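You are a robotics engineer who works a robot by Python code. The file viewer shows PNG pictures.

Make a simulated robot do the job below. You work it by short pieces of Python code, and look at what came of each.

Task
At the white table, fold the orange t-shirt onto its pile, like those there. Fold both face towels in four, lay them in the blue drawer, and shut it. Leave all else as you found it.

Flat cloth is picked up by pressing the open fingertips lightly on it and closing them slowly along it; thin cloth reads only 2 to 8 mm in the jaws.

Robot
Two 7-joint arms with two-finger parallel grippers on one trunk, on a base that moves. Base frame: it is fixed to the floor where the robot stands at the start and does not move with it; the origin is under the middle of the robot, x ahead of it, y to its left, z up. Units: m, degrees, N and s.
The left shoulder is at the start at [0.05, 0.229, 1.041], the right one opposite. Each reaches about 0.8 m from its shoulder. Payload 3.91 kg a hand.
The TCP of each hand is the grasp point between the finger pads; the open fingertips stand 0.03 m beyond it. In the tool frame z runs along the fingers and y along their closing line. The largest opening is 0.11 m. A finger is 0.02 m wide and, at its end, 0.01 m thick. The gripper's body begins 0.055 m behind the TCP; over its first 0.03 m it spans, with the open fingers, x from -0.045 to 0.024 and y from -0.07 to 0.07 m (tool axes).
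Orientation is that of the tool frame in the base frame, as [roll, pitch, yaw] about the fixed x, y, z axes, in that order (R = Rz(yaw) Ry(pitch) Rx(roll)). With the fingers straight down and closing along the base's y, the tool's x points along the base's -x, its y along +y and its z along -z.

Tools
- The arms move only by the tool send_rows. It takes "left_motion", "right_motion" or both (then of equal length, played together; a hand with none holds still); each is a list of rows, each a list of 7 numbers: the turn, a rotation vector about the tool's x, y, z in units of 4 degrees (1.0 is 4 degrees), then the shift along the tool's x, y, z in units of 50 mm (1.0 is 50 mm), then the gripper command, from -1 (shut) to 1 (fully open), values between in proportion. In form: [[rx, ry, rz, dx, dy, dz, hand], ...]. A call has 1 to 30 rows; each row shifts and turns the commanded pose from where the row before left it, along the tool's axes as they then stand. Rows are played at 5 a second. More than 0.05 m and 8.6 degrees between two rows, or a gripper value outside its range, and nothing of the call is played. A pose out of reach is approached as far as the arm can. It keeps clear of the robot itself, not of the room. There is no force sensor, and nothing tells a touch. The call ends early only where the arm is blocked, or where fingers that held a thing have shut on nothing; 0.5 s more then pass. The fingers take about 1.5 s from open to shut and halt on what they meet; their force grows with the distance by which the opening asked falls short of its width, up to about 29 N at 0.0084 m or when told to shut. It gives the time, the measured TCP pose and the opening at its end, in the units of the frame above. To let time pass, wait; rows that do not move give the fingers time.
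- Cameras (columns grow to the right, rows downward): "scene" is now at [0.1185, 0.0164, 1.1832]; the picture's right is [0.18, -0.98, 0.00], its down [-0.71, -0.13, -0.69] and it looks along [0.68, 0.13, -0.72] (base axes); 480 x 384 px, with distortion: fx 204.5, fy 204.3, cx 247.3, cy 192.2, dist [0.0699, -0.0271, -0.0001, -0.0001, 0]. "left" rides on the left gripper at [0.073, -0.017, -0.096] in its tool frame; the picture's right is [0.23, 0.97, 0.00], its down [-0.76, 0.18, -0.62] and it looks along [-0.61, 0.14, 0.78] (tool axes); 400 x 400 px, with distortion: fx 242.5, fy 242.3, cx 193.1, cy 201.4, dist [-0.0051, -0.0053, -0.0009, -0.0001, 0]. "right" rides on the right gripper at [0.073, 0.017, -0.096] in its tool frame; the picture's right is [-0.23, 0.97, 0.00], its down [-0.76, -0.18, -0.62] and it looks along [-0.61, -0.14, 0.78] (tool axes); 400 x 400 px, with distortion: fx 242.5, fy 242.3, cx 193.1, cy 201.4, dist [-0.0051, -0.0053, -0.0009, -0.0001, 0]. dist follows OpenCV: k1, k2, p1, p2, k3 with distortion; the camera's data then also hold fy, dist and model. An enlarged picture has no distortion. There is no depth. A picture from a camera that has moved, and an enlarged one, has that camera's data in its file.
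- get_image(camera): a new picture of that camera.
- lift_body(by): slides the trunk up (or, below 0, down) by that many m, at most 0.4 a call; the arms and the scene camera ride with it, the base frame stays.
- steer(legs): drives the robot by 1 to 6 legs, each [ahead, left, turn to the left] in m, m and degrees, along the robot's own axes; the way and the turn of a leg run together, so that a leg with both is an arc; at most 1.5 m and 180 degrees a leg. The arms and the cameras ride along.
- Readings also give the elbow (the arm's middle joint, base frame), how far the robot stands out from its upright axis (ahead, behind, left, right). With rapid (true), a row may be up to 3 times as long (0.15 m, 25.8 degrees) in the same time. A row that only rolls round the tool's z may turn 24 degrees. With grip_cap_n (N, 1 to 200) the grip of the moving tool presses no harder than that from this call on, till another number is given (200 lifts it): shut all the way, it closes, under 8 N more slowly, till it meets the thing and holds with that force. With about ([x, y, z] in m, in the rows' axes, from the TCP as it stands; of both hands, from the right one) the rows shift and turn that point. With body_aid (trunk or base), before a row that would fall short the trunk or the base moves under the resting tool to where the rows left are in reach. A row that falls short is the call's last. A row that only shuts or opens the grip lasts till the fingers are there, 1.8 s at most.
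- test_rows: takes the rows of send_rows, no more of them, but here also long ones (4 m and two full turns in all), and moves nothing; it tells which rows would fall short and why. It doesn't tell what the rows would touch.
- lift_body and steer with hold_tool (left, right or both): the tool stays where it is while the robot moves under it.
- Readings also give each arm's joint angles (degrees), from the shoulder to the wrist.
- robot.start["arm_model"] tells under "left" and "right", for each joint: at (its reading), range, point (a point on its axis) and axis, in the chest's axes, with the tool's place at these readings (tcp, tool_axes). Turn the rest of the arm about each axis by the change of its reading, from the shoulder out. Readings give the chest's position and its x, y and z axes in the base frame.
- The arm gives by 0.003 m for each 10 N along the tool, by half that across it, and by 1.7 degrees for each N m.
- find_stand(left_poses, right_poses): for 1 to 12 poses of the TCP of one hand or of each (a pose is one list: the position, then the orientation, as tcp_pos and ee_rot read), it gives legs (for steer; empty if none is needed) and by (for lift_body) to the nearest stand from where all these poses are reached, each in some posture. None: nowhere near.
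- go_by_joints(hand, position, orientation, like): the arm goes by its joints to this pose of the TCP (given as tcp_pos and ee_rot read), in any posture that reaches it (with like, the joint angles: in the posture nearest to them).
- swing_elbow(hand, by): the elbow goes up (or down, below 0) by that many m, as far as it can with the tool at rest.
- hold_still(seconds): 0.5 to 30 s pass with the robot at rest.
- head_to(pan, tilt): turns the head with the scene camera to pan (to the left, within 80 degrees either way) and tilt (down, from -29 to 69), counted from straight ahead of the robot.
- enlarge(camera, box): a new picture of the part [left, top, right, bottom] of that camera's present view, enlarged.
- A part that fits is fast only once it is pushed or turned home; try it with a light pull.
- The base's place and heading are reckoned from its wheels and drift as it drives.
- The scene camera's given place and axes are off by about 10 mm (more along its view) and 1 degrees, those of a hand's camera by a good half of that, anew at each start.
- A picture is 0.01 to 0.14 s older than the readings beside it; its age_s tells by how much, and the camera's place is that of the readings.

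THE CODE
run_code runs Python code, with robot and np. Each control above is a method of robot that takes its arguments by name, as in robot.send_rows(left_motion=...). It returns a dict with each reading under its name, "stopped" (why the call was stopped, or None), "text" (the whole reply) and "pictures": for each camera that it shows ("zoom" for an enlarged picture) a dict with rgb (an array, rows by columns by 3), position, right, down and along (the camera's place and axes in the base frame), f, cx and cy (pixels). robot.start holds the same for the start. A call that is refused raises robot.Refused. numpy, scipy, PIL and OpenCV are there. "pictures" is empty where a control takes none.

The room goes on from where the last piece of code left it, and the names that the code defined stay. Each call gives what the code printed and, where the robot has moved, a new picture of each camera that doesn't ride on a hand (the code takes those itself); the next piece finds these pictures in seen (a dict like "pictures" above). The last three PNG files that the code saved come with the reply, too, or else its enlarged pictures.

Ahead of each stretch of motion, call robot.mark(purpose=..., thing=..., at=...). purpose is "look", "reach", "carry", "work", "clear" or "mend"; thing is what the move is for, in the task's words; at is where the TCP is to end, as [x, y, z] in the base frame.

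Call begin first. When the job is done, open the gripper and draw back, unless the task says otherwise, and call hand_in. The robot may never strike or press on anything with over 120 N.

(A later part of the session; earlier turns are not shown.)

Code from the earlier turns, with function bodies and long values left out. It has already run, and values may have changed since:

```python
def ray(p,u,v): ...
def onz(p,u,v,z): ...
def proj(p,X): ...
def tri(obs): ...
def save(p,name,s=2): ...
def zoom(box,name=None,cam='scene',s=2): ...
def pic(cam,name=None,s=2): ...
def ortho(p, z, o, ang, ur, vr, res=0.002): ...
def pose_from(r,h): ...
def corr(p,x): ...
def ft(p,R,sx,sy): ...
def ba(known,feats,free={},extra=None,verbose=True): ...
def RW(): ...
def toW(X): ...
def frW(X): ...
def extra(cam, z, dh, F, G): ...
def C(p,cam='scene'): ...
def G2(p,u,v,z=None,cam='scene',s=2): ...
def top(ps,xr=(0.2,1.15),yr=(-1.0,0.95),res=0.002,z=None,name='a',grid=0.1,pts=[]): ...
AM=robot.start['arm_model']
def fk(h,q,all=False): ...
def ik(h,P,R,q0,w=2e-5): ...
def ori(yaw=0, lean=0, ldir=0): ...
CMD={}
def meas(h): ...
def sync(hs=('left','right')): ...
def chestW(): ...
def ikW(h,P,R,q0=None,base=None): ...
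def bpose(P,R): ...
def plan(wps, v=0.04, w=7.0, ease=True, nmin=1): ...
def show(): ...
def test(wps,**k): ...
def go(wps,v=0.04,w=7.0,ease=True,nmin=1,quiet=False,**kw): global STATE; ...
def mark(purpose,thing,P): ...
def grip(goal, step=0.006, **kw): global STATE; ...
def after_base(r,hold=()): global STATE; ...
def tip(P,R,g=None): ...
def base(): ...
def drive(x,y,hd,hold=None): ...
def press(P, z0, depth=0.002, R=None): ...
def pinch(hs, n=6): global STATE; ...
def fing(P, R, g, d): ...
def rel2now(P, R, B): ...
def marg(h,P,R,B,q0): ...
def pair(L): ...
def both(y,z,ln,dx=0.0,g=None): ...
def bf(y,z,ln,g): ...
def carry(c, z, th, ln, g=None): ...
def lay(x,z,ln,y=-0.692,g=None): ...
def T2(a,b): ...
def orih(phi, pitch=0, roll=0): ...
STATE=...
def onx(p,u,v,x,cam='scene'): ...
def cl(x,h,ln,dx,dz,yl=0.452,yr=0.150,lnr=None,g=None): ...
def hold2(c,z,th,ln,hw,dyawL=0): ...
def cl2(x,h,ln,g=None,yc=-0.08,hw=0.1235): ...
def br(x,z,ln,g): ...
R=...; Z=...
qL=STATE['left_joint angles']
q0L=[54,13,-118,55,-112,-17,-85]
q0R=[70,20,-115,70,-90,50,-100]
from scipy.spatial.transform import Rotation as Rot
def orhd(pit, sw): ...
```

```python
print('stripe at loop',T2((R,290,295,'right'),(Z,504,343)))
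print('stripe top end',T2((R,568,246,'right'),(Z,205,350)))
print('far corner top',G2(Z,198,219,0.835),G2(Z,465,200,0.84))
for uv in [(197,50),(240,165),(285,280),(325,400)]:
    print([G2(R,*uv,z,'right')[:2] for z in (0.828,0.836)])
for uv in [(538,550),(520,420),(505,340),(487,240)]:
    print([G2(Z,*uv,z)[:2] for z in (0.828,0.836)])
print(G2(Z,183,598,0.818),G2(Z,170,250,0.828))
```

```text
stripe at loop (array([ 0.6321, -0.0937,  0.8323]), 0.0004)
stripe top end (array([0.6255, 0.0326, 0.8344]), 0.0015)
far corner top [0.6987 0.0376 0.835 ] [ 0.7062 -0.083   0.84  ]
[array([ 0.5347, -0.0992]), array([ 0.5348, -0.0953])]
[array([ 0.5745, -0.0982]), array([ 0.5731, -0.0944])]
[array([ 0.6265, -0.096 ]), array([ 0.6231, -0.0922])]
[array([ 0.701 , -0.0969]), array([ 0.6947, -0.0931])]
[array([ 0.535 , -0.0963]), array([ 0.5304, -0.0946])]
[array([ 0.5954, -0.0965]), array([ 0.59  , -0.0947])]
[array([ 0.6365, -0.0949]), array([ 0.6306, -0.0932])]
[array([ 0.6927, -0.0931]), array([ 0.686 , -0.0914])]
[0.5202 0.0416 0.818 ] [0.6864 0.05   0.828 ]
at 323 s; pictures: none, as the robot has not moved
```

```python
Rp=ori(0,8,90)
def tipc(x,y,zin,g,R_):
    # tips' middle at x,y with the inner (+y tool) finger's tip at height zin
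    z=zin-(g/2)*abs(R_[2,1])
    return tip([x,y,z],R_,g)
wp={'right':[tip([0.613,-0.066,0.880],ori(0,4,90),0.058),tipc(0.614,-0.079,0.845,0.052,Rp),tipc(0.614,-0.079,0.832,0.052,Rp)]}
t=test(wp,v=0.02,w=5.0); print(t[:100])
mark('reach','purple face towel',tipc(0.614,-0.079,0.826,0.052,Rp)[0])
go(wp,0.02,5.0)
go({'right':[tipc(0.614,-0.079,0.8255,0.052,Rp)]},0.004,5.0)
R=pic('right','R_e'); Z=zoom([215,170,335,260],'Z_e','scene')
```

```text
7 rows: every row is in reach
every row is in reach
left at [0.4923 0.3113 0.9993] err [0.1 0.  0.2] rot err 0.0 gap 0.0584 q [109.8, 62.1, -124.0, 120.0, -89.9, 71.3, -64.6] elb [0.3164 0.5364 1.285 ]
right at [ 0.614  -0.0827  0.8578] err [-0.   0.4 -0.3] rot err 0.2 gap 0.0536 q [77.4, 26.6, -107.1, 76.1, -90.5, 59.2, -130.9] elb [ 0.4311 -0.3113  1.173 ]
t 325.0 chest [0.1071 0.0431 1.2412] stopped None
left at [0.4921 0.3113 0.9993] err [-0.1  0.   0.2] rot err 0.0 gap 0.0584 q [109.8, 62.0, -124.0, 120.0, -89.9, 71.3, -64.6] elb [0.3168 0.5354 1.2851]
right at [ 0.6139 -0.0827  0.8528] err [-0.1  0.5  1.2] rot err 0.2 gap 0.0536 q [76.7, 26.4, -107.1, 75.4, -90.6, 58.7, -131.3] elb [ 0.4303 -0.3095  1.17  ]
t 326.1 chest [0.1068 0.0432 1.2412] stopped None
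at 326 s; pictures: scene, R_e.png, Z_e.png
```

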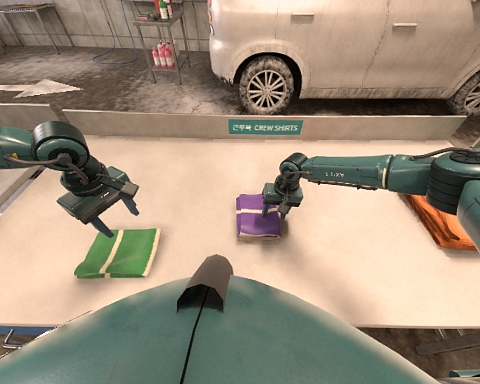

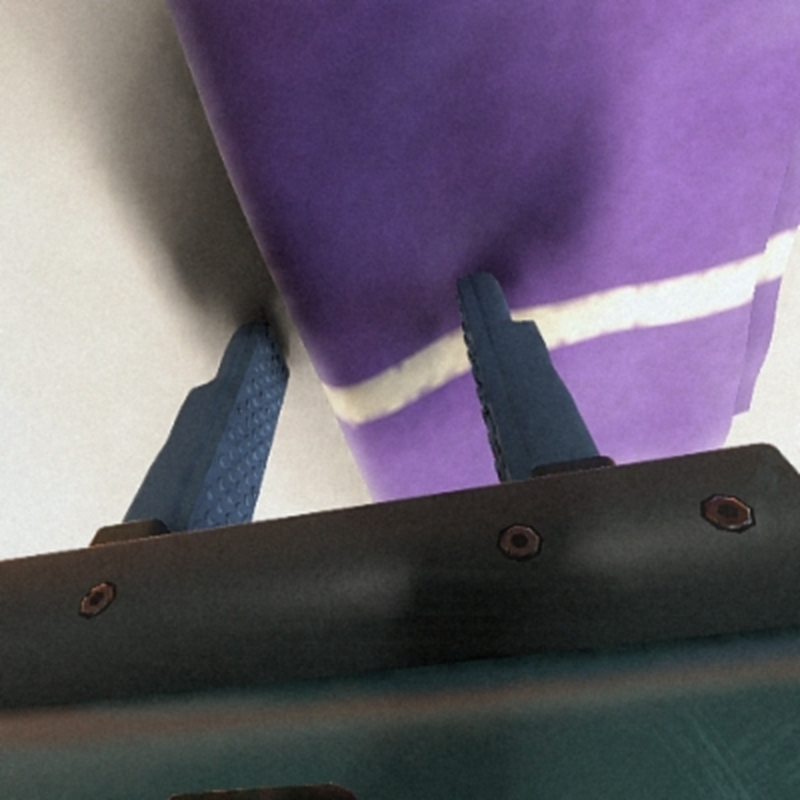

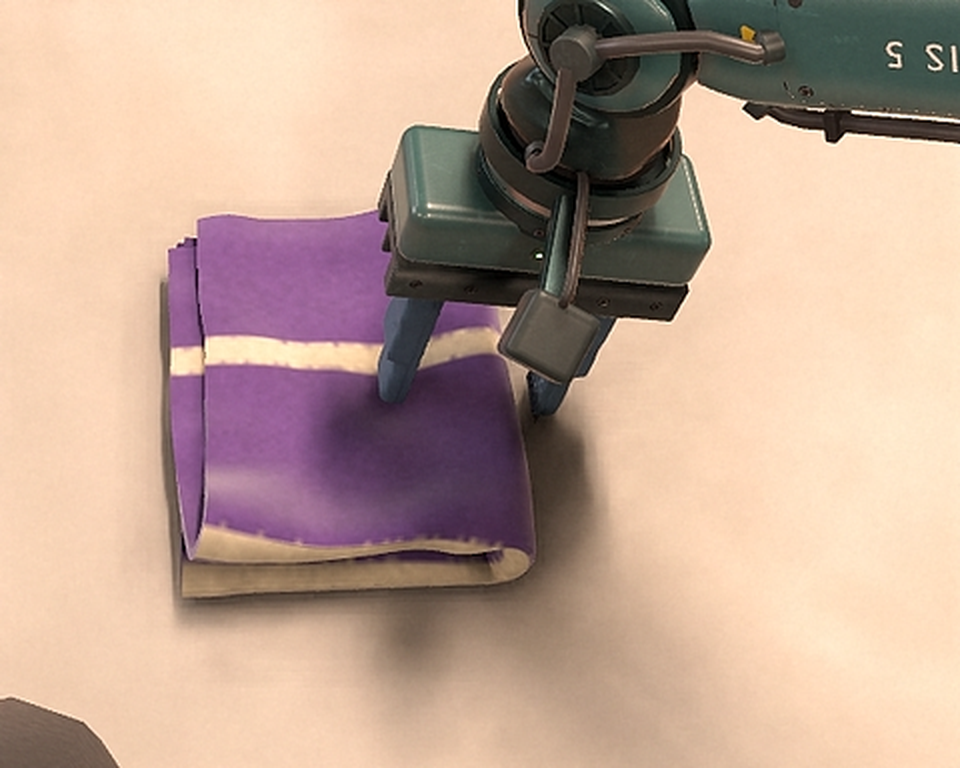

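```python
wp={'right':[tipc(0.614,-0.079,0.8255+dz,g,Rp) for g,dz in [(0.045,0),(0.038,0),(0.031,0.0002),(0.024,0.0005),(0.017,0.001),(0.010,0.001),(0.003,0.001)]]}
P_last=wp['right'][-1]
go(wp,0.02,5.0,ease=False,nmin=7)
grip({'right':0.0})
R=pic('right','R_f'); Z=zoom([215,170,335,260],'Z_f','scene')
```

```text
left at [0.4922 0.3113 0.9992] err [-0.   0.1  0.1] rot err 0.0 gap 0.0584 q [109.8, 62.0, -124.0, 120.0, -89.9, 71.3, -64.6] elb [0.3163 0.5365 1.2852]
right at [ 0.614  -0.0822  0.8572] err [-0.   1.   1.2] rot err 0.6 gap 0.0119 q [77.1, 26.8, -106.9, 76.2, -90.6, 58.7, -131.0] elb [ 0.4305 -0.3116  1.172 ]
t 328.9 chest [0.1069 0.0432 1.2412] stopped None
left at [0.4922 0.3114 0.9993] err [-0.1  0.2  0.2] rot err 0.0 gap 0.0584 q [109.8, 62.0, -124.0, 120.0, -89.9, 71.3, -64.6] elb [0.3163 0.5365 1.2852]
right at [ 0.614  -0.0822  0.8571] err [-0.   1.   1.1] rot err 0.5 gap 0.0119 q [77.1, 26.8, -106.8, 76.2, -90.6, 58.7, -131.0] elb [ 0.4305 -0.3116  1.172 ]
t 329.5 chest [0.1069 0.0432 1.2412] stopped None
at 330 s; pictures: scene, R_f.png, Z_f.png
```

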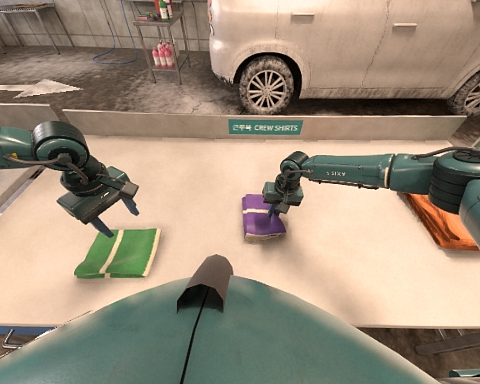

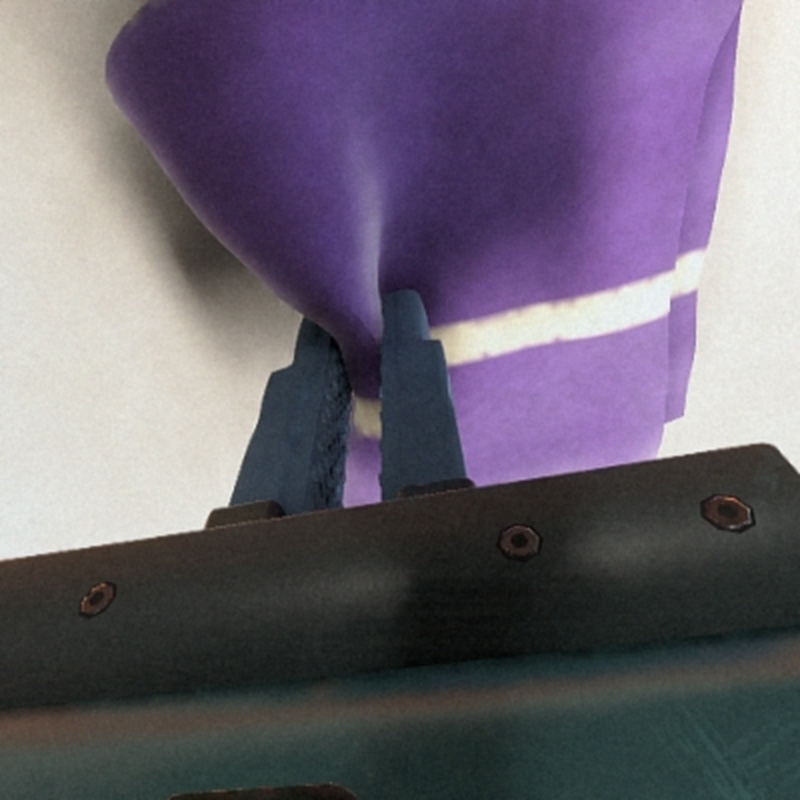

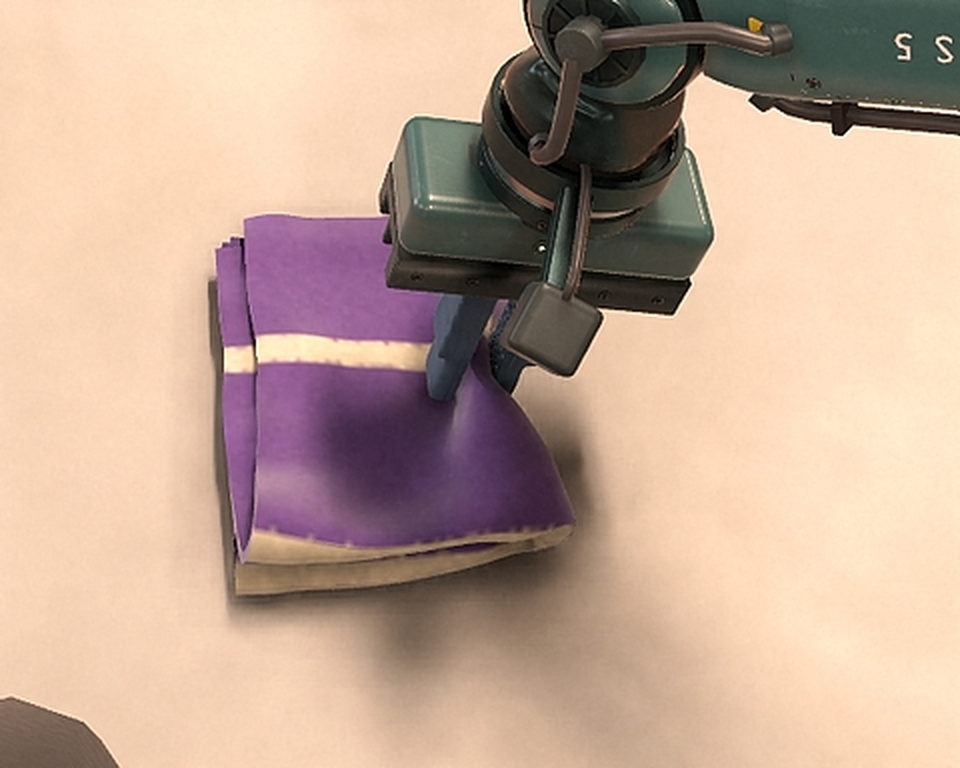

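```python
wp={'right':[tip([0.612,-0.074,0.86],ori(0,6,90),0.0),tip([0.606,-0.060,0.91],ori(0,3,90),0.0),tip([0.59,-0.055,0.97],ori(-3),0.0),tip([0.56,-0.10,1.04],ori(-15),0.0),tip([0.53,-0.17,1.08],ori(-32),0.0),tip([0.51,-0.22,1.10],ori(-45),0.0)]}
t=test(wp,v=0.028,w=5.0); print(t[:200])
if 'every row' in t:
    mark('carry','purple face towel',wp['right'][-1][0])
    go(wp,0.028,5.0)
    S=pic('scene','S_g'); R=pic('right','R_g'); L=pic('left','L_g')
```

```text
17 rows: every row is in reach
every row is in reach
left at [0.4925 0.3114 0.9992] err [0.3 0.1 0.1] rot err 0.0 gap 0.0584 q [109.9, 62.1, -124.0, 120.0, -89.8, 71.3, -64.6] elb [0.3163 0.5365 1.2852]
right at [ 0.5092 -0.2201  1.1299] err [-0.8 -0.1 -0.1] rot err 0.3 gap 0.0115 q [112.1, 60.2, -101.5, 114.3, -76.9, 92.4, -82.5] elb [ 0.3119 -0.4471  1.302 ]
t 333.4 chest [0.1073 0.0432 1.2409] stopped None
at 335 s; pictures: scene, S_g.png, R_g.png, L_g.png
```

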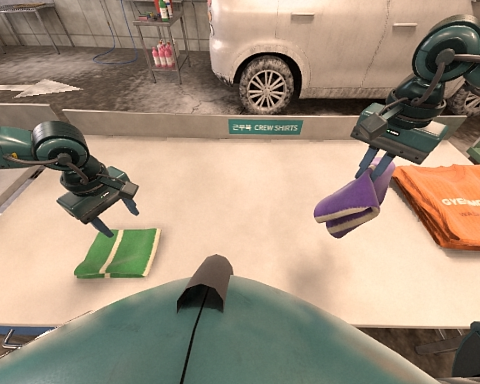

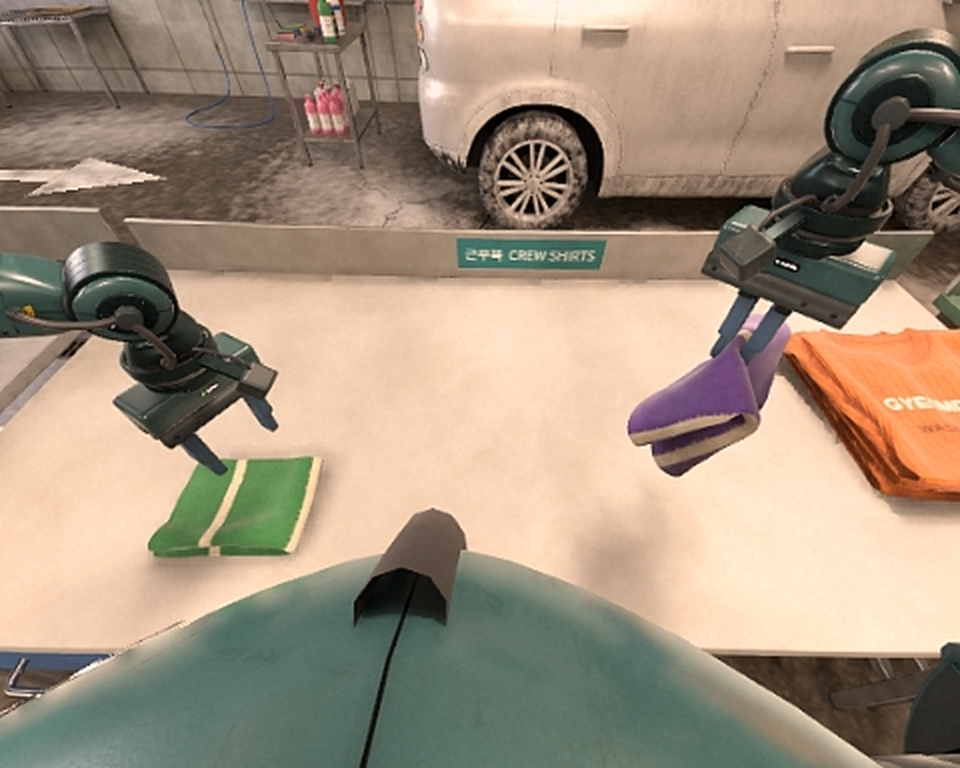

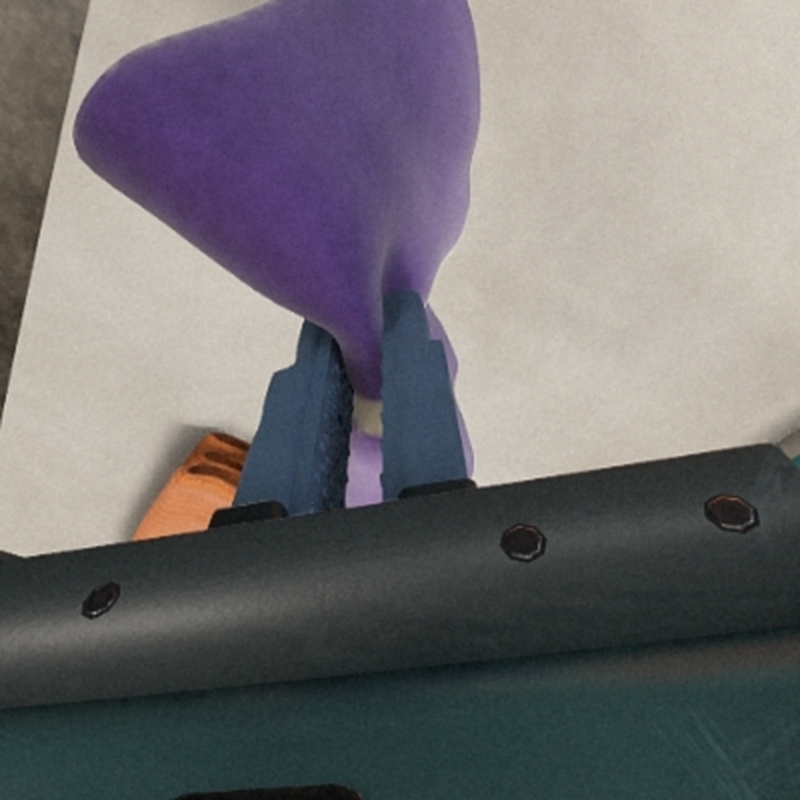

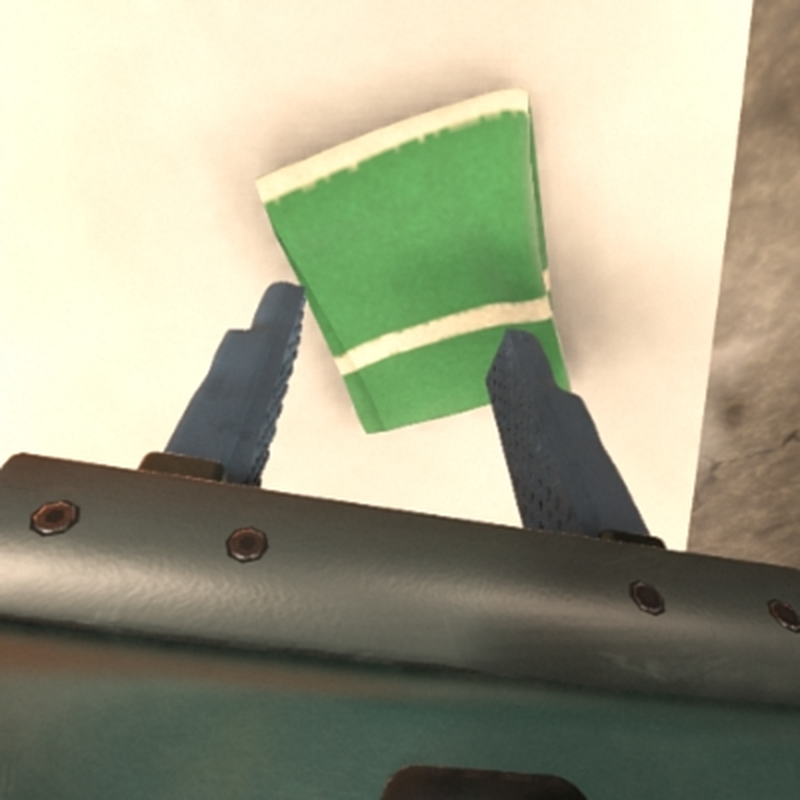

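```python
def leg(a,b):
    d=np.array(b[:2])-np.array(a[:2]); th=np.radians(b[2]-a[2]); h=np.radians(a[2])
    db=np.array([np.cos(h)*d[0]+np.sin(h)*d[1],-np.sin(h)*d[0]+np.cos(h)*d[1]])
    if abs(th)>1e-3:
        V=np.array([[np.sin(th),-(1-np.cos(th))],[1-np.cos(th),np.sin(th)]])/th
        db=np.linalg.solve(V,db)
    return [float(db[0]),float(db[1]),float(np.degrees(th))]
b0=base(); print(b0)
try:
    a=[b0[0][0],b0[0][1],b0[-1]]
except Exception:
    a=[b0[0],b0[1],b0[-1]]
print(a)
legs=[leg(a,[-0.01,0.055,18]),leg([-0.01,0.055,18],[-0.04,0.12,68])]
print(legs)
assert abs(a[0]-0.108)<0.01 and abs(a[2])<2
mark('reach','blue drawer handle',[-0.146,0.577,1.0])
r=robot.steer(legs=legs); after_base(r)
print(base(),r['stopped'])
S=pic('scene','S_h'); L=pic('left','L_h')
```

```text
(np.float64(0.10840883331745066), np.float64(0.04160222180063465), np.float64(-0.3999999999999986))
[np.float64(0.10840883331745066), np.float64(0.04160222180063465), np.float64(-0.3999999999999986)]
[[-0.11546081103430811, 0.03149008189476929, 18.400000000000002], [0.023115819265145863, 0.07020448887160316, 50.0]]
left at [-0.1401  0.5807  0.9995] err [0. 0. 0.] rot err 0.0 gap 0.0584 q [109.9, 62.1, -124.0, 120.1, -89.8, 71.3, -64.6] elb [-0.4152  0.5045  1.2848]
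right at [0.3568 0.3934 1.1293] err [0. 0. 0.] rot err 0.0 gap 0.0115 q [112.1, 60.0, -101.6, 114.3, -77.0, 92.3, -82.0] elb [0.4908 0.1247 1.3019]
t 338.9 chest [-0.0399  0.1224  1.241 ] stopped None
[0.1031, -0.1577, 42.5] [-0.461, 0.042]
(np.float64(-0.038320883651718596), np.float64(0.12122338832152582), np.float64(67.0)) None
at 340 s; pictures: scene, S_h.png, L_h.png
```

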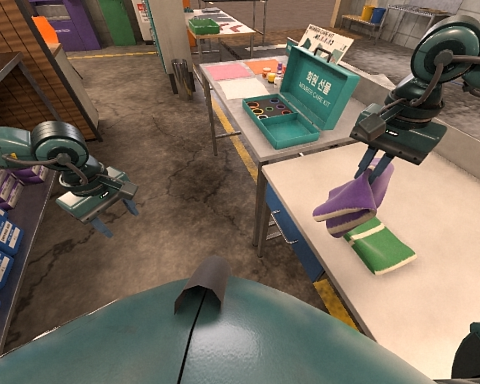

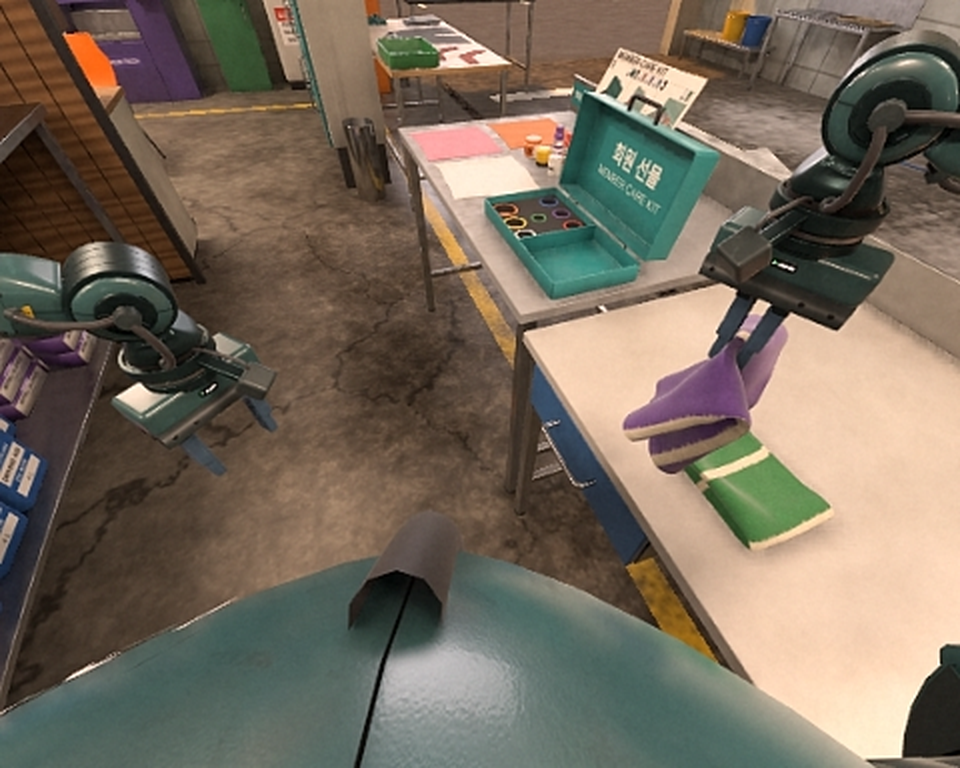

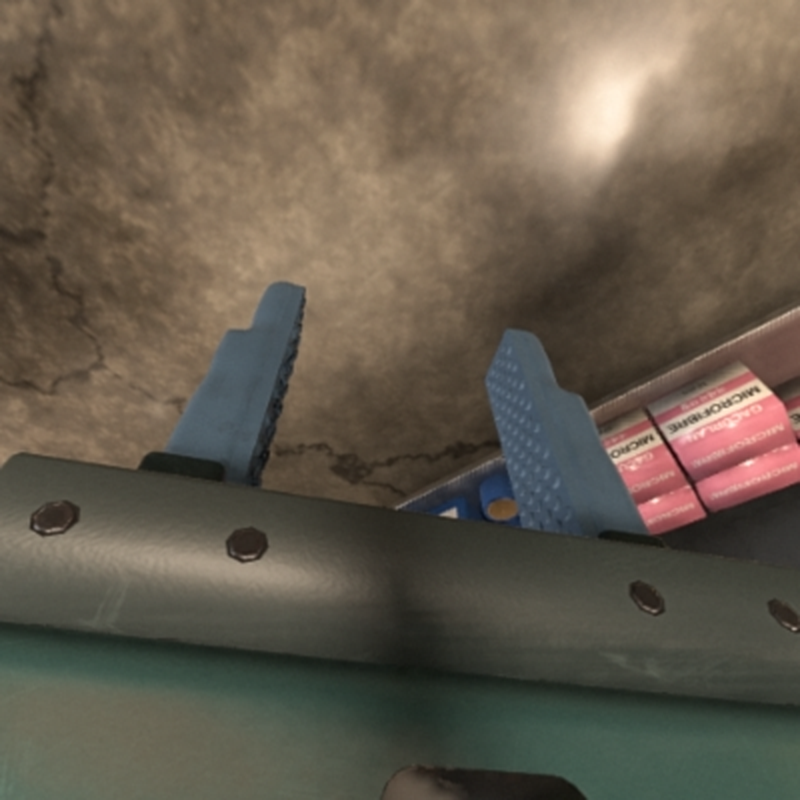

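```python
for z in (0.0,0.15,0.3):
    print(z,G2(S,108,355,z),G2(S,40,570,z),G2(S,2,685,z), G2(L,400,508,z,'left'),G2(L,798,310,z,'left'))
print('shelf top corner ray',[G2(S,42,104,z) for z in (0.8,1.0,1.1)])
print('table edge',[G2(S,*uv,0.815) for uv in [(526,332),(600,448),(680,572),(780,725)]])
Zh=zoom([245,160,345,290],'Z_h','scene')
Zh2=zoom([255,200,315,250],'Z_h2','scene')
```

```text
0.0 [-1.028   2.1686  0.    ] [-1.072   1.1663  0.    ] [-1.1003  0.8546  0.    ] [-1.1088  1.3549  0.    ] [-1.1637  0.1192  0.    ]
0.15 [-0.9161  1.9587  0.15  ] [-0.9553  1.0641  0.15  ] [-0.9807  0.7858  0.15  ] [-0.9682  1.2429  0.15  ] [-1.0156  0.1764  0.15  ]
0.3 [-0.8042  1.7488  0.3   ] [-0.8387  0.9618  0.3   ] [-0.861  0.717  0.3  ] [-0.8276  1.1309  0.3   ] [-0.8675  0.2336  0.3   ]
shelf top corner ray [array([-0.8941,  2.8446,  0.8   ]), array([-0.5898,  1.9631,  1.    ]), array([-0.4377,  1.5224,  1.1   ])]
table edge [array([0.3506, 0.7943, 0.815 ]), array([0.3357, 0.4847, 0.815 ]), array([0.3258, 0.279 , 0.815 ]), array([0.3194, 0.1145, 0.815 ])]
at 342 s; pictures: Z_h.png, Z_h2.png
```

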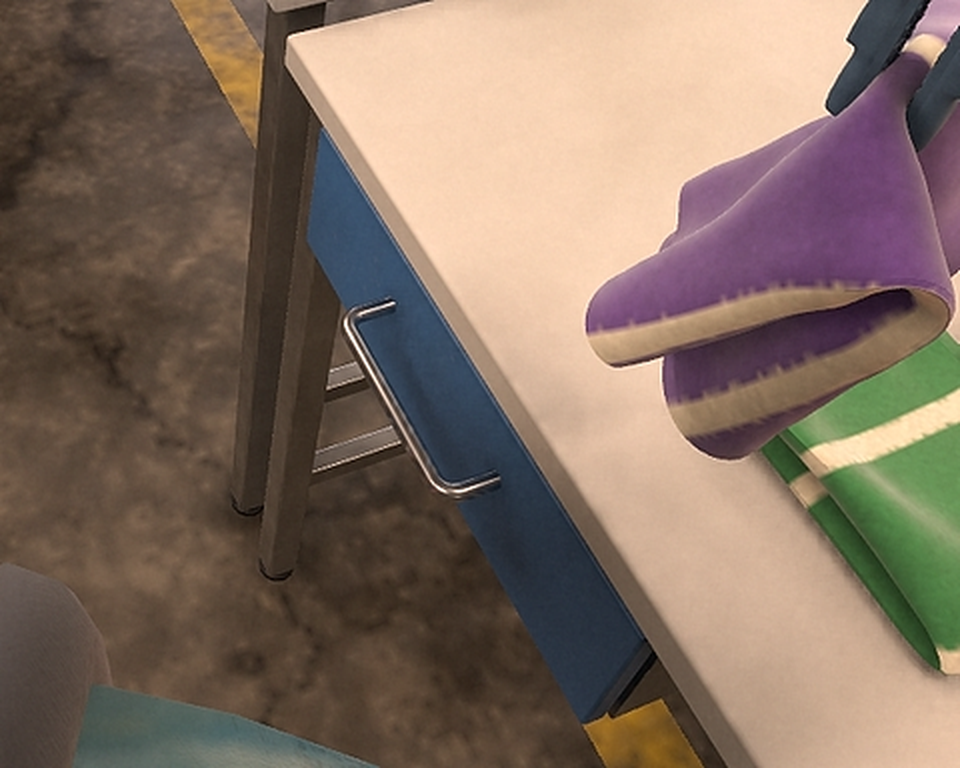

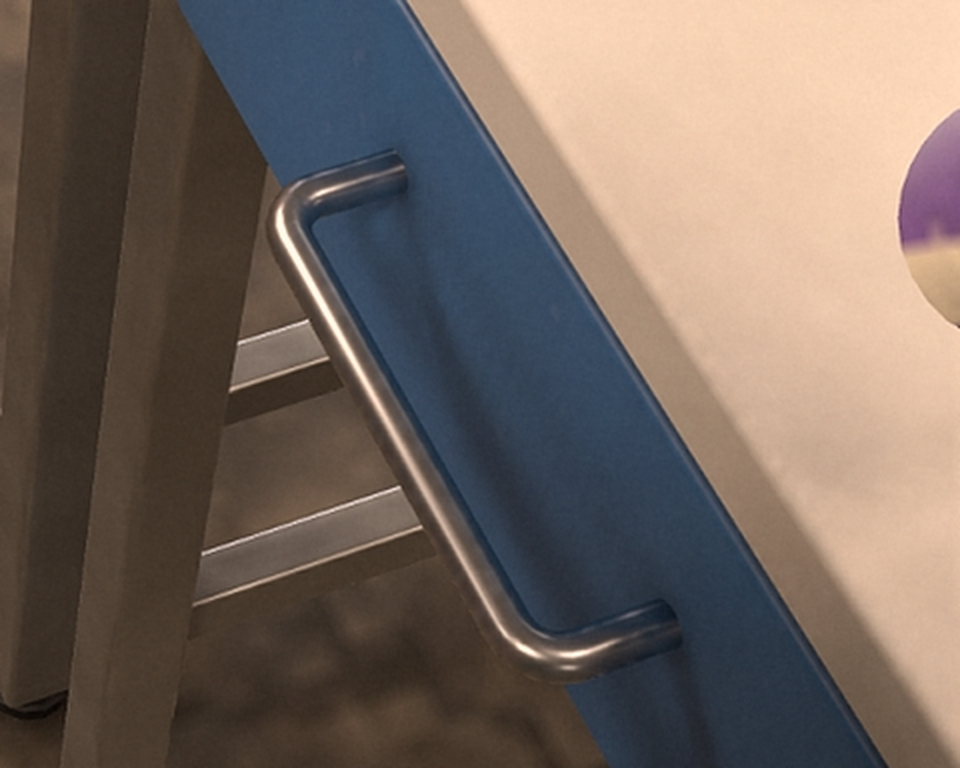

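```python
mark('reach','blue drawer handle',[-0.14,0.58,0.92])
r=robot.lift_body(by=-0.08); after_base(r)
S=pic('scene','S_i'); Zi=zoom([255,170,335,250],'Z_i','scene')
```

```text
left at [-0.1407  0.5807  0.9199] err [0. 0. 0.] rot err 0.0 gap 0.0584 q [109.3, 62.2, -123.4, 120.1, -90.1, 71.5, -64.6] elb [-0.4163  0.5047  1.2048]
right at [0.3568 0.3943 1.0497] err [0. 0. 0.] rot err 0.0 gap 0.0115 q [111.6, 60.1, -101.2, 114.3, -77.3, 92.3, -82.0] elb [0.4915 0.1251 1.2218]
t 343.5 chest [-0.04    0.1227  1.1626] stopped None
[0.1031, -0.1576, 42.5] [-0.381, 0.122]
at 344 s; pictures: scene, S_i.png, Z_i.png
```

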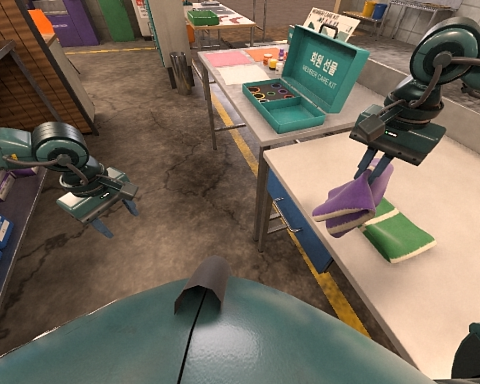

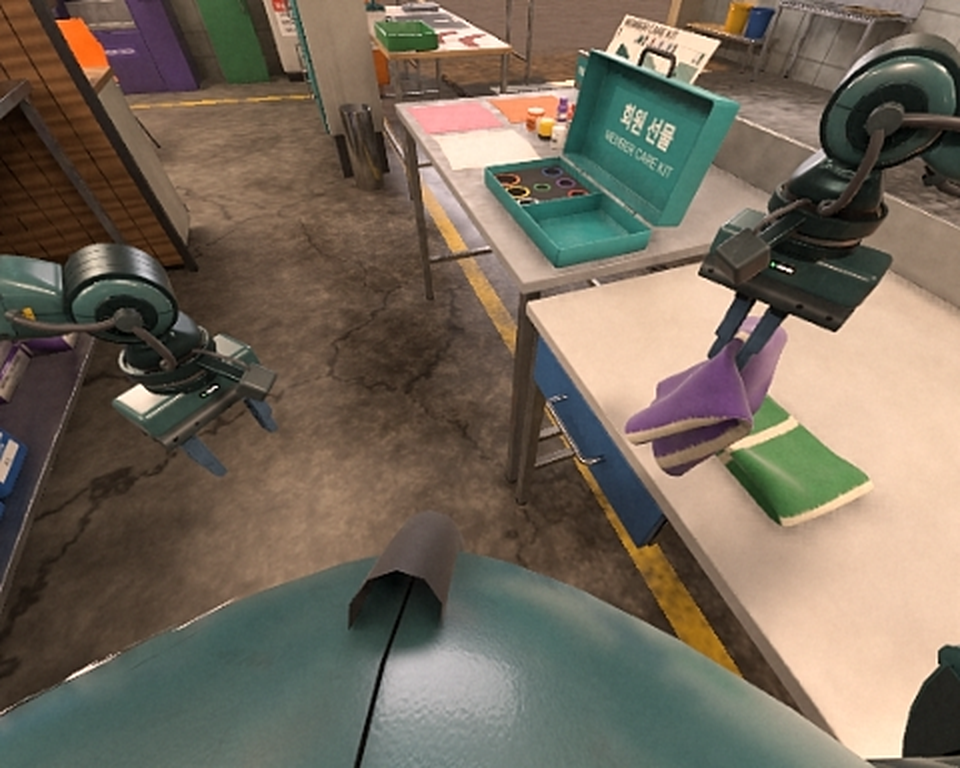

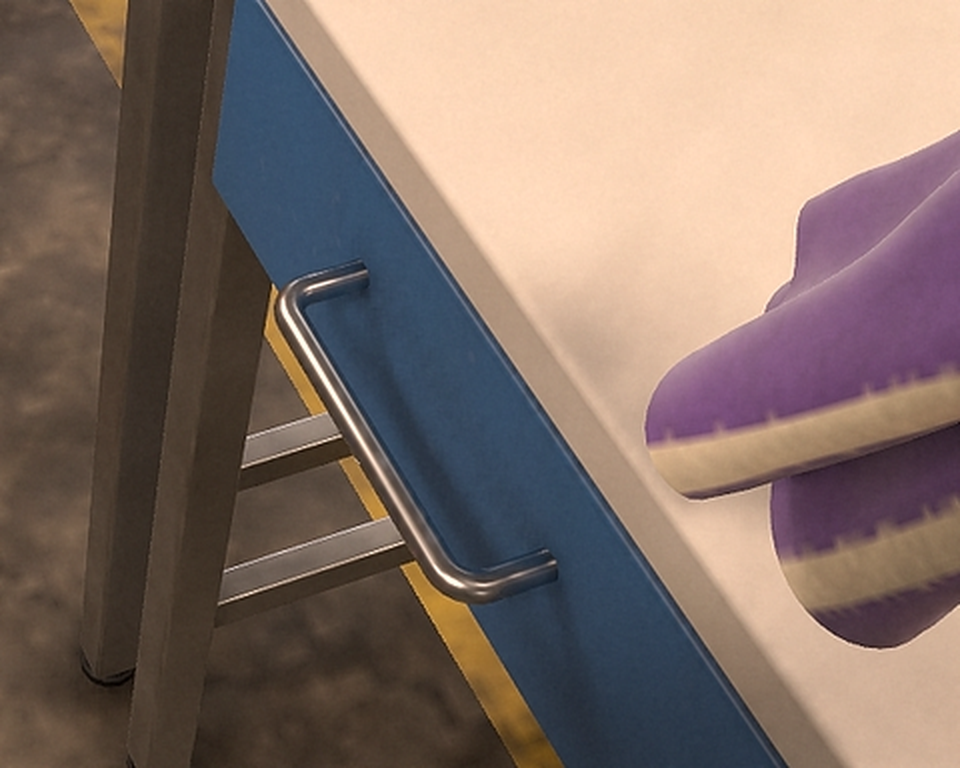

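```python
print('L root',T2((Zh2,403,171),(Zi,364,273)))
print('R root',T2((Zh2,674,621),(Zi,552,564)))
print('table corner',T2((Zh,290,36),(S,529,304)))
for z in (0.72,0.73,0.74):
    print(z,G2(Zi,364,273,z),G2(Zi,552,564,z),G2(Zi,297,335,z),G2(Zi,434,560,z))
print('edge',G2(Zi,302,2,0.815),G2(Zi,560,350,0.815),G2(Zi,870,765,0.815),G2(S,828,715,0.815))
```

```text
L root (array([0.3347, 0.6002, 0.7427]), 0.0006)
R root (array([0.3323, 0.4658, 0.7372]), 0.0004)
table corner (array([0.3671, 0.8254, 0.784 ]), 0.0012)
0.72 [0.3468 0.6157 0.72  ] [0.3415 0.4735 0.72  ] [0.3071 0.5983 0.72  ] [0.3037 0.491  0.72  ]
0.73 [0.3412 0.609  0.73  ] [0.336  0.4692 0.73  ] [0.3022 0.5919 0.73  ] [0.2989 0.4864 0.73  ]
0.74 [0.3357 0.6023 0.74  ] [0.3306 0.4649 0.74  ] [0.2973 0.5855 0.74  ] [0.294  0.4818 0.74  ]
edge [0.3391 0.6778 0.815 ] [0.3367 0.4993 0.815 ] [0.3353 0.3439 0.815 ] [0.3263 0.1156 0.815 ]
at 344 s; pictures: none, as the robot has not moved
```

```python
DA=-1.8
Rz=lambda a: Rot.from_euler('z',a,degrees=True).as_matrix()
Rh=Rz(DA)@orhd(10,15)
print(Rh)
Rn=CMD['left'][1]
from scipy.spatial.transform import Slerp
sl=Slerp([0,1],Rot.from_matrix([Rn,Rh]))
print(np.degrees((Rot.from_matrix(Rn).inv()*Rot.from_matrix(Rh)).magnitude()))
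wp={'left':[(np.array([-0.02,0.55,0.85]),sl(0.35).as_matrix(),0.055),(np.array([0.10,0.525,0.785]),sl(0.72).as_matrix(),0.052),(np.array([0.21,0.52,0.748]),Rh,0.05)]}
t=test(wp,v=0.04,w=7.0); print(t[:300])
if 'every row' in t:
    mark('reach','blue drawer handle',[0.297,0.535,0.735])
    go(wp,0.04,7.0)
    S=pic('scene','S_j'); L=pic('left','L_j'); Zj=zoom([225,170,325,260],'Z_j','scene')
```

```text
[[ 0.2244 -0.1736  0.9589]
 [-0.9735  0.0055  0.2288]
 [-0.0449 -0.9848 -0.1677]]
83.80356132996305
14 rows: every row is in reach
every row is in reach
left at [0.2108 0.5205 0.7478] err [ 0.8  0.5 -0.2] rot err 0.2 gap 0.0493 q [23.0, 15.6, -64.6, 74.0, -155.9, -7.9, -88.1] elb [-0.2427  0.4003  0.8849]
right at [0.3567 0.3943 1.049 ] err [-0.1  0.  -0.7] rot err 0.1 gap 0.0115 q [111.6, 60.0, -101.2, 114.3, -77.2, 92.4, -82.0] elb [0.4917 0.1251 1.2211]
t 347.6 chest [-0.0401  0.1225  1.1614] stopped None
at 348 s; pictures: scene, S_j.png, L_j.png, Z_j.png
```

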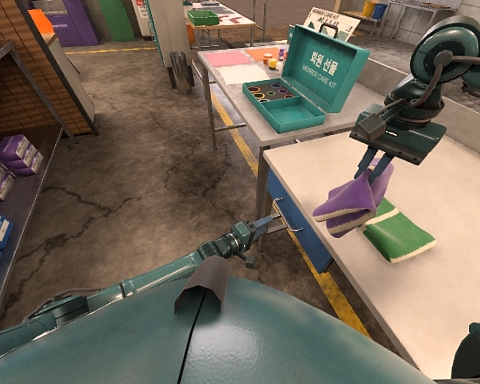

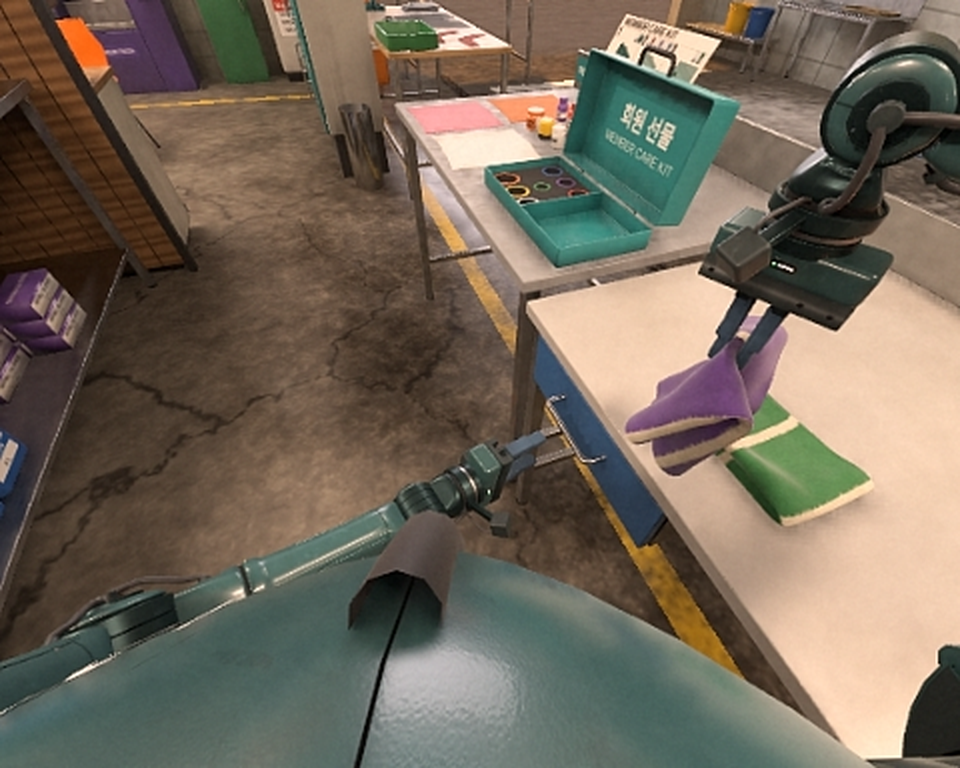

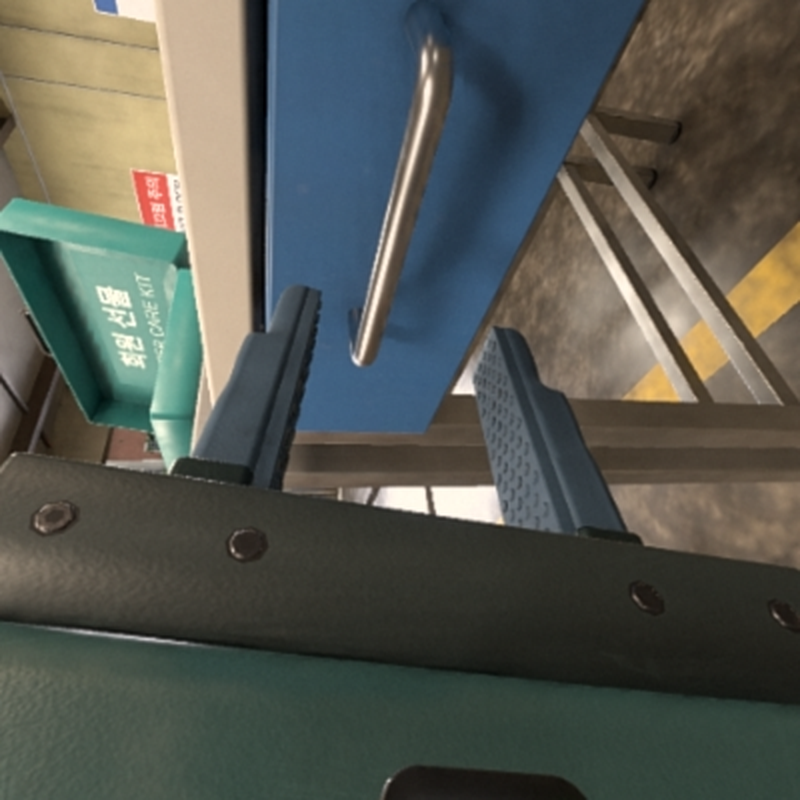

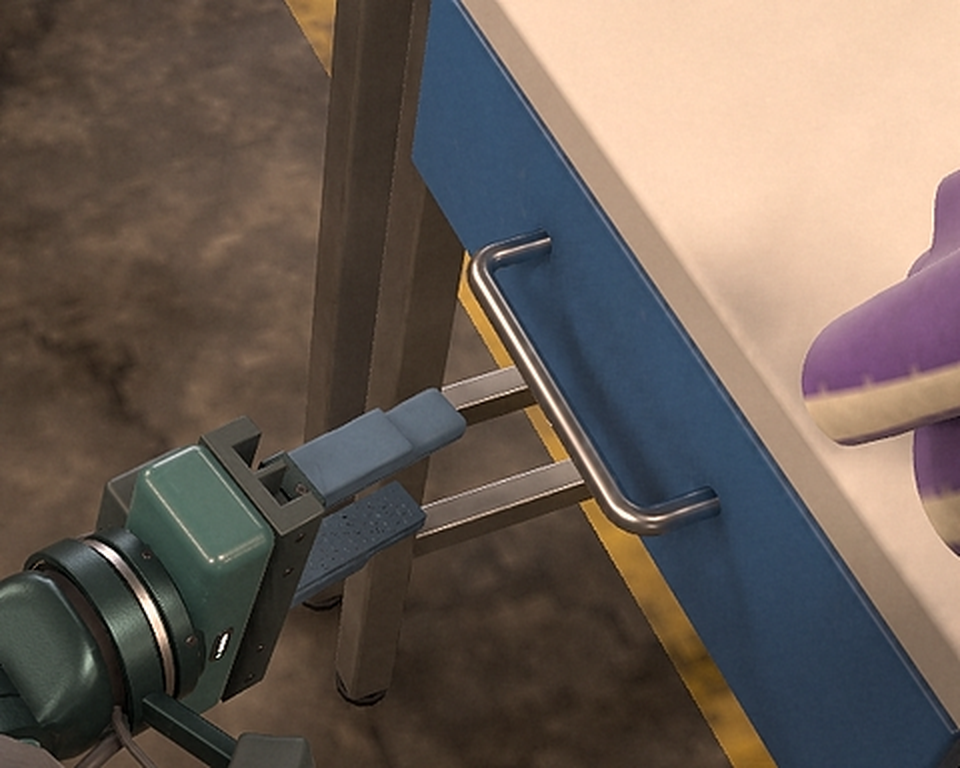

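```python
print('R root',T2((L,424,18,'left'),(Zj,716,502)))
print('L root',T2((L,357,315,'left'),(Zj,547,241)))
print('L corner',T2((L,363,355,'left'),(Zj,483,266)))
print('R corner',T2((L,434,70,'left'),(Zj,640,520)))
print('panel bottom left',T2((L,428,432,'left'),(Zj,413,158)))
for uv in [(416,150),(396,230),(376,310)]:
    print([onx(L,*uv,x,'left') for x in (0.292,0.30)])
for uv in [(272,10),(273,200),(640,10),(500,285),(247,10),(160,10)]:
    print(uv,onx(L,*uv,0.335,'left'))
```

```text
R root (array([0.333 , 0.4691, 0.7357]), 0.003)
L root (array([0.3367, 0.6051, 0.7369]), 0.001)
L corner (array([0.3046, 0.603 , 0.7367]), 0.0006)
R corner (array([0.3009, 0.4735, 0.7366]), 0.0033)
panel bottom left (array([0.345 , 0.7298, 0.6597]), 0.0009)
[array([0.292 , 0.4964, 0.7393]), array([0.3   , 0.4999, 0.7371])]
[array([0.292 , 0.525 , 0.7393]), array([0.3   , 0.5299, 0.7371])]
[array([0.292 , 0.5631, 0.7392]), array([0.3   , 0.57  , 0.7371])]
(272, 10) [0.335  0.4793 0.7853]
(273, 200) [0.335  0.5447 0.7831]
(640, 10) [0.335  0.4564 0.6627]
(500, 285) [0.335  0.5759 0.6653]
(247, 10) [0.335  0.4807 0.7931]
(160, 10) [0.335  0.4854 0.8196]
at 348 s; pictures: none, as the robot has not moved
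```

```python
PH=np.array([0.292,0.536,0.738]); dpull=Rz(DA)@np.array([-1.,0,0])
print(test({'left':[(PH,Rh,0.04),(PH+0.30*dpull,Rh,0.04)]},v=0.03)[:300])
mark('reach','blue drawer handle',PH)
go({'left':[(PH,Rh,0.036)]},0.022,5.0)
grip({'left':0.0},step=0.012)
L=pic('left','L_k'); Zk=zoom([245,170,325,250],'Z_k','scene')
```

```text
17 rows: every row is in reach
every row is in reach
left at [0.2928 0.5361 0.7374] err [ 0.8  0.1 -0.6] rot err 0.4 gap 0.0374 q [35.6, 0.7, -76.1, 49.4, -140.2, -16.1, -93.6] elb [-0.1445  0.4218  0.911 ]
right at [0.3567 0.3943 1.0491] err [-0.1  0.  -0.6] rot err 0.1 gap 0.0115 q [111.7, 60.0, -101.2, 114.3, -77.2, 92.4, -82.0] elb [0.4917 0.1251 1.2211]
t 349.3 chest [-0.0401  0.1224  1.1609] stopped None
left at [0.2918 0.5365 0.7364] err [-0.2  0.5 -1.6] rot err 0.3 gap 0.0119 q [35.6, 0.8, -76.2, 49.5, -140.0, -16.1, -93.4] elb [-0.1445  0.4218  0.911 ]
right at [0.3568 0.3944 1.049 ] err [-0.   0.1 -0.7] rot err 0.1 gap 0.0115 q [111.7, 60.0, -101.2, 114.3, -77.2, 92.5, -82.0] elb [0.4917 0.1251 1.2211]
t 351.1 chest [-0.0401  0.1226  1.1609] stopped None
at 351 s; pictures: scene, L_k.png, Z_k.png
```

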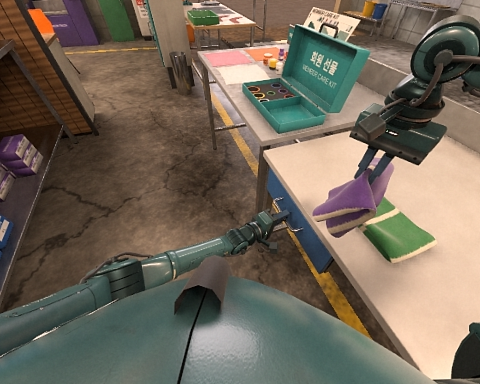

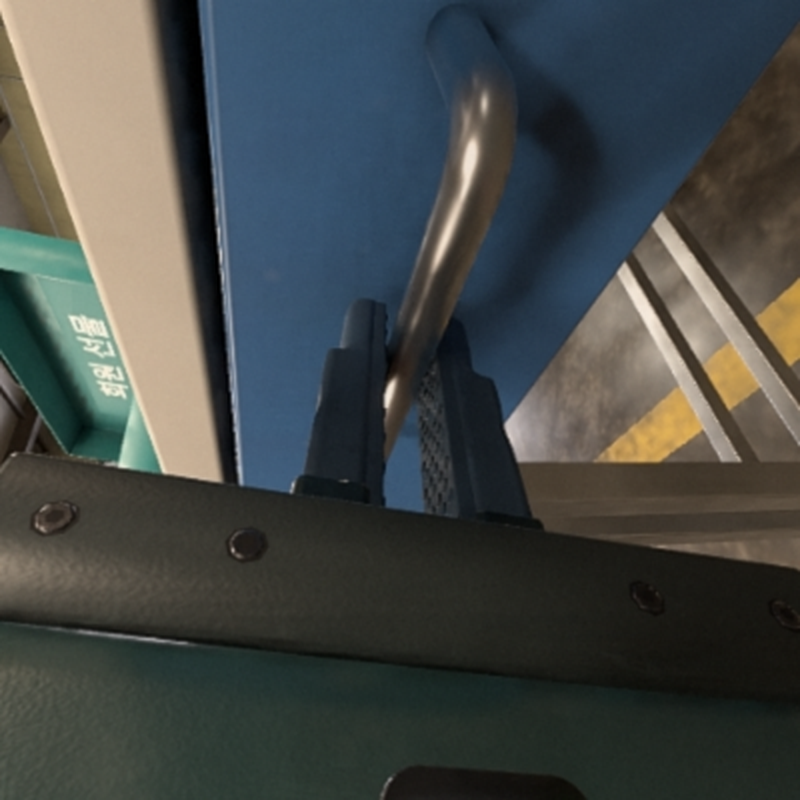

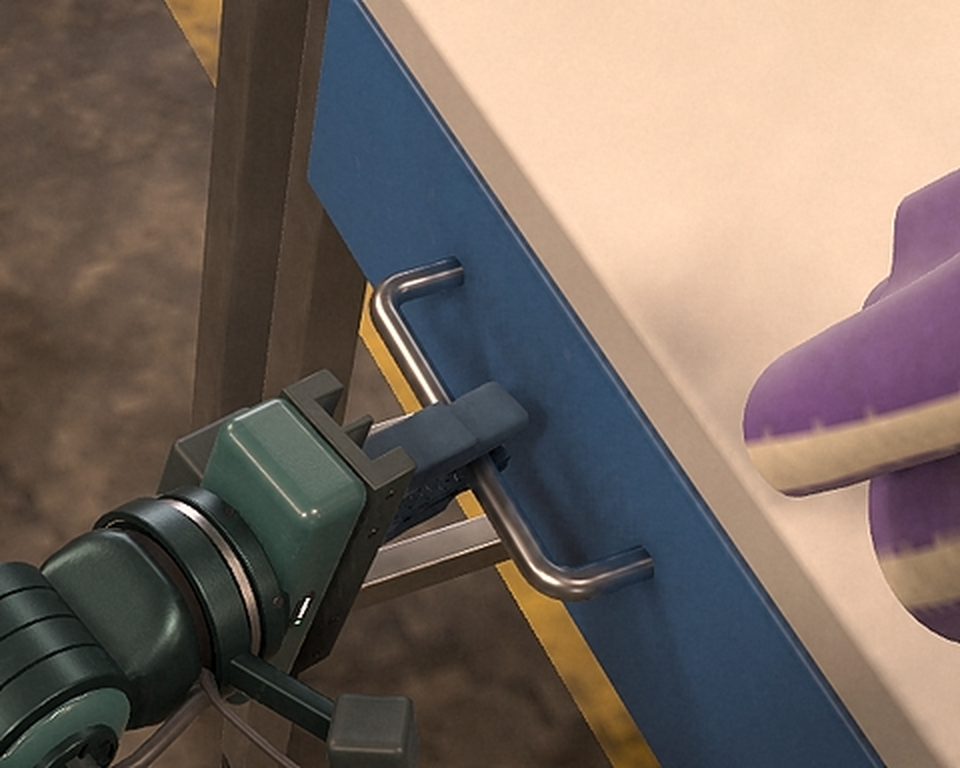

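```python
PH=np.array([0.292,0.5363,0.7368])
mark('work','blue drawer',PH+0.2*dpull)
go({'left':[(PH+0.012*dpull,Rh,0.0),(PH+0.20*dpull,Rh,0.0)]},0.022,5.0)
S=pic('scene','S_l'); L=pic('left','L_l'); Zl=zoom([205,160,345,300],'Z_l','scene')
```

```text
left at [0.0989 0.545  0.7363] err [ 6.8  2.4 -0.5] rot err 0.3 gap 0.0119 q [26.3, 34.8, -75.5, 82.7, -138.7, -18.8, -94.1] elb [-0.3318  0.4345  0.925 ]
right at [0.3576 0.3951 1.0483] err [ 0.7  0.8 -1.4] rot err 0.1 gap 0.0115 q [111.7, 60.1, -101.2, 114.3, -77.2, 92.4, -82.0] elb [0.4917 0.1251 1.2211]
t 353.7 chest [-0.0391  0.1235  1.1609] stopped None
at 354 s; pictures: scene, S_l.png, L_l.png, Z_l.png
```

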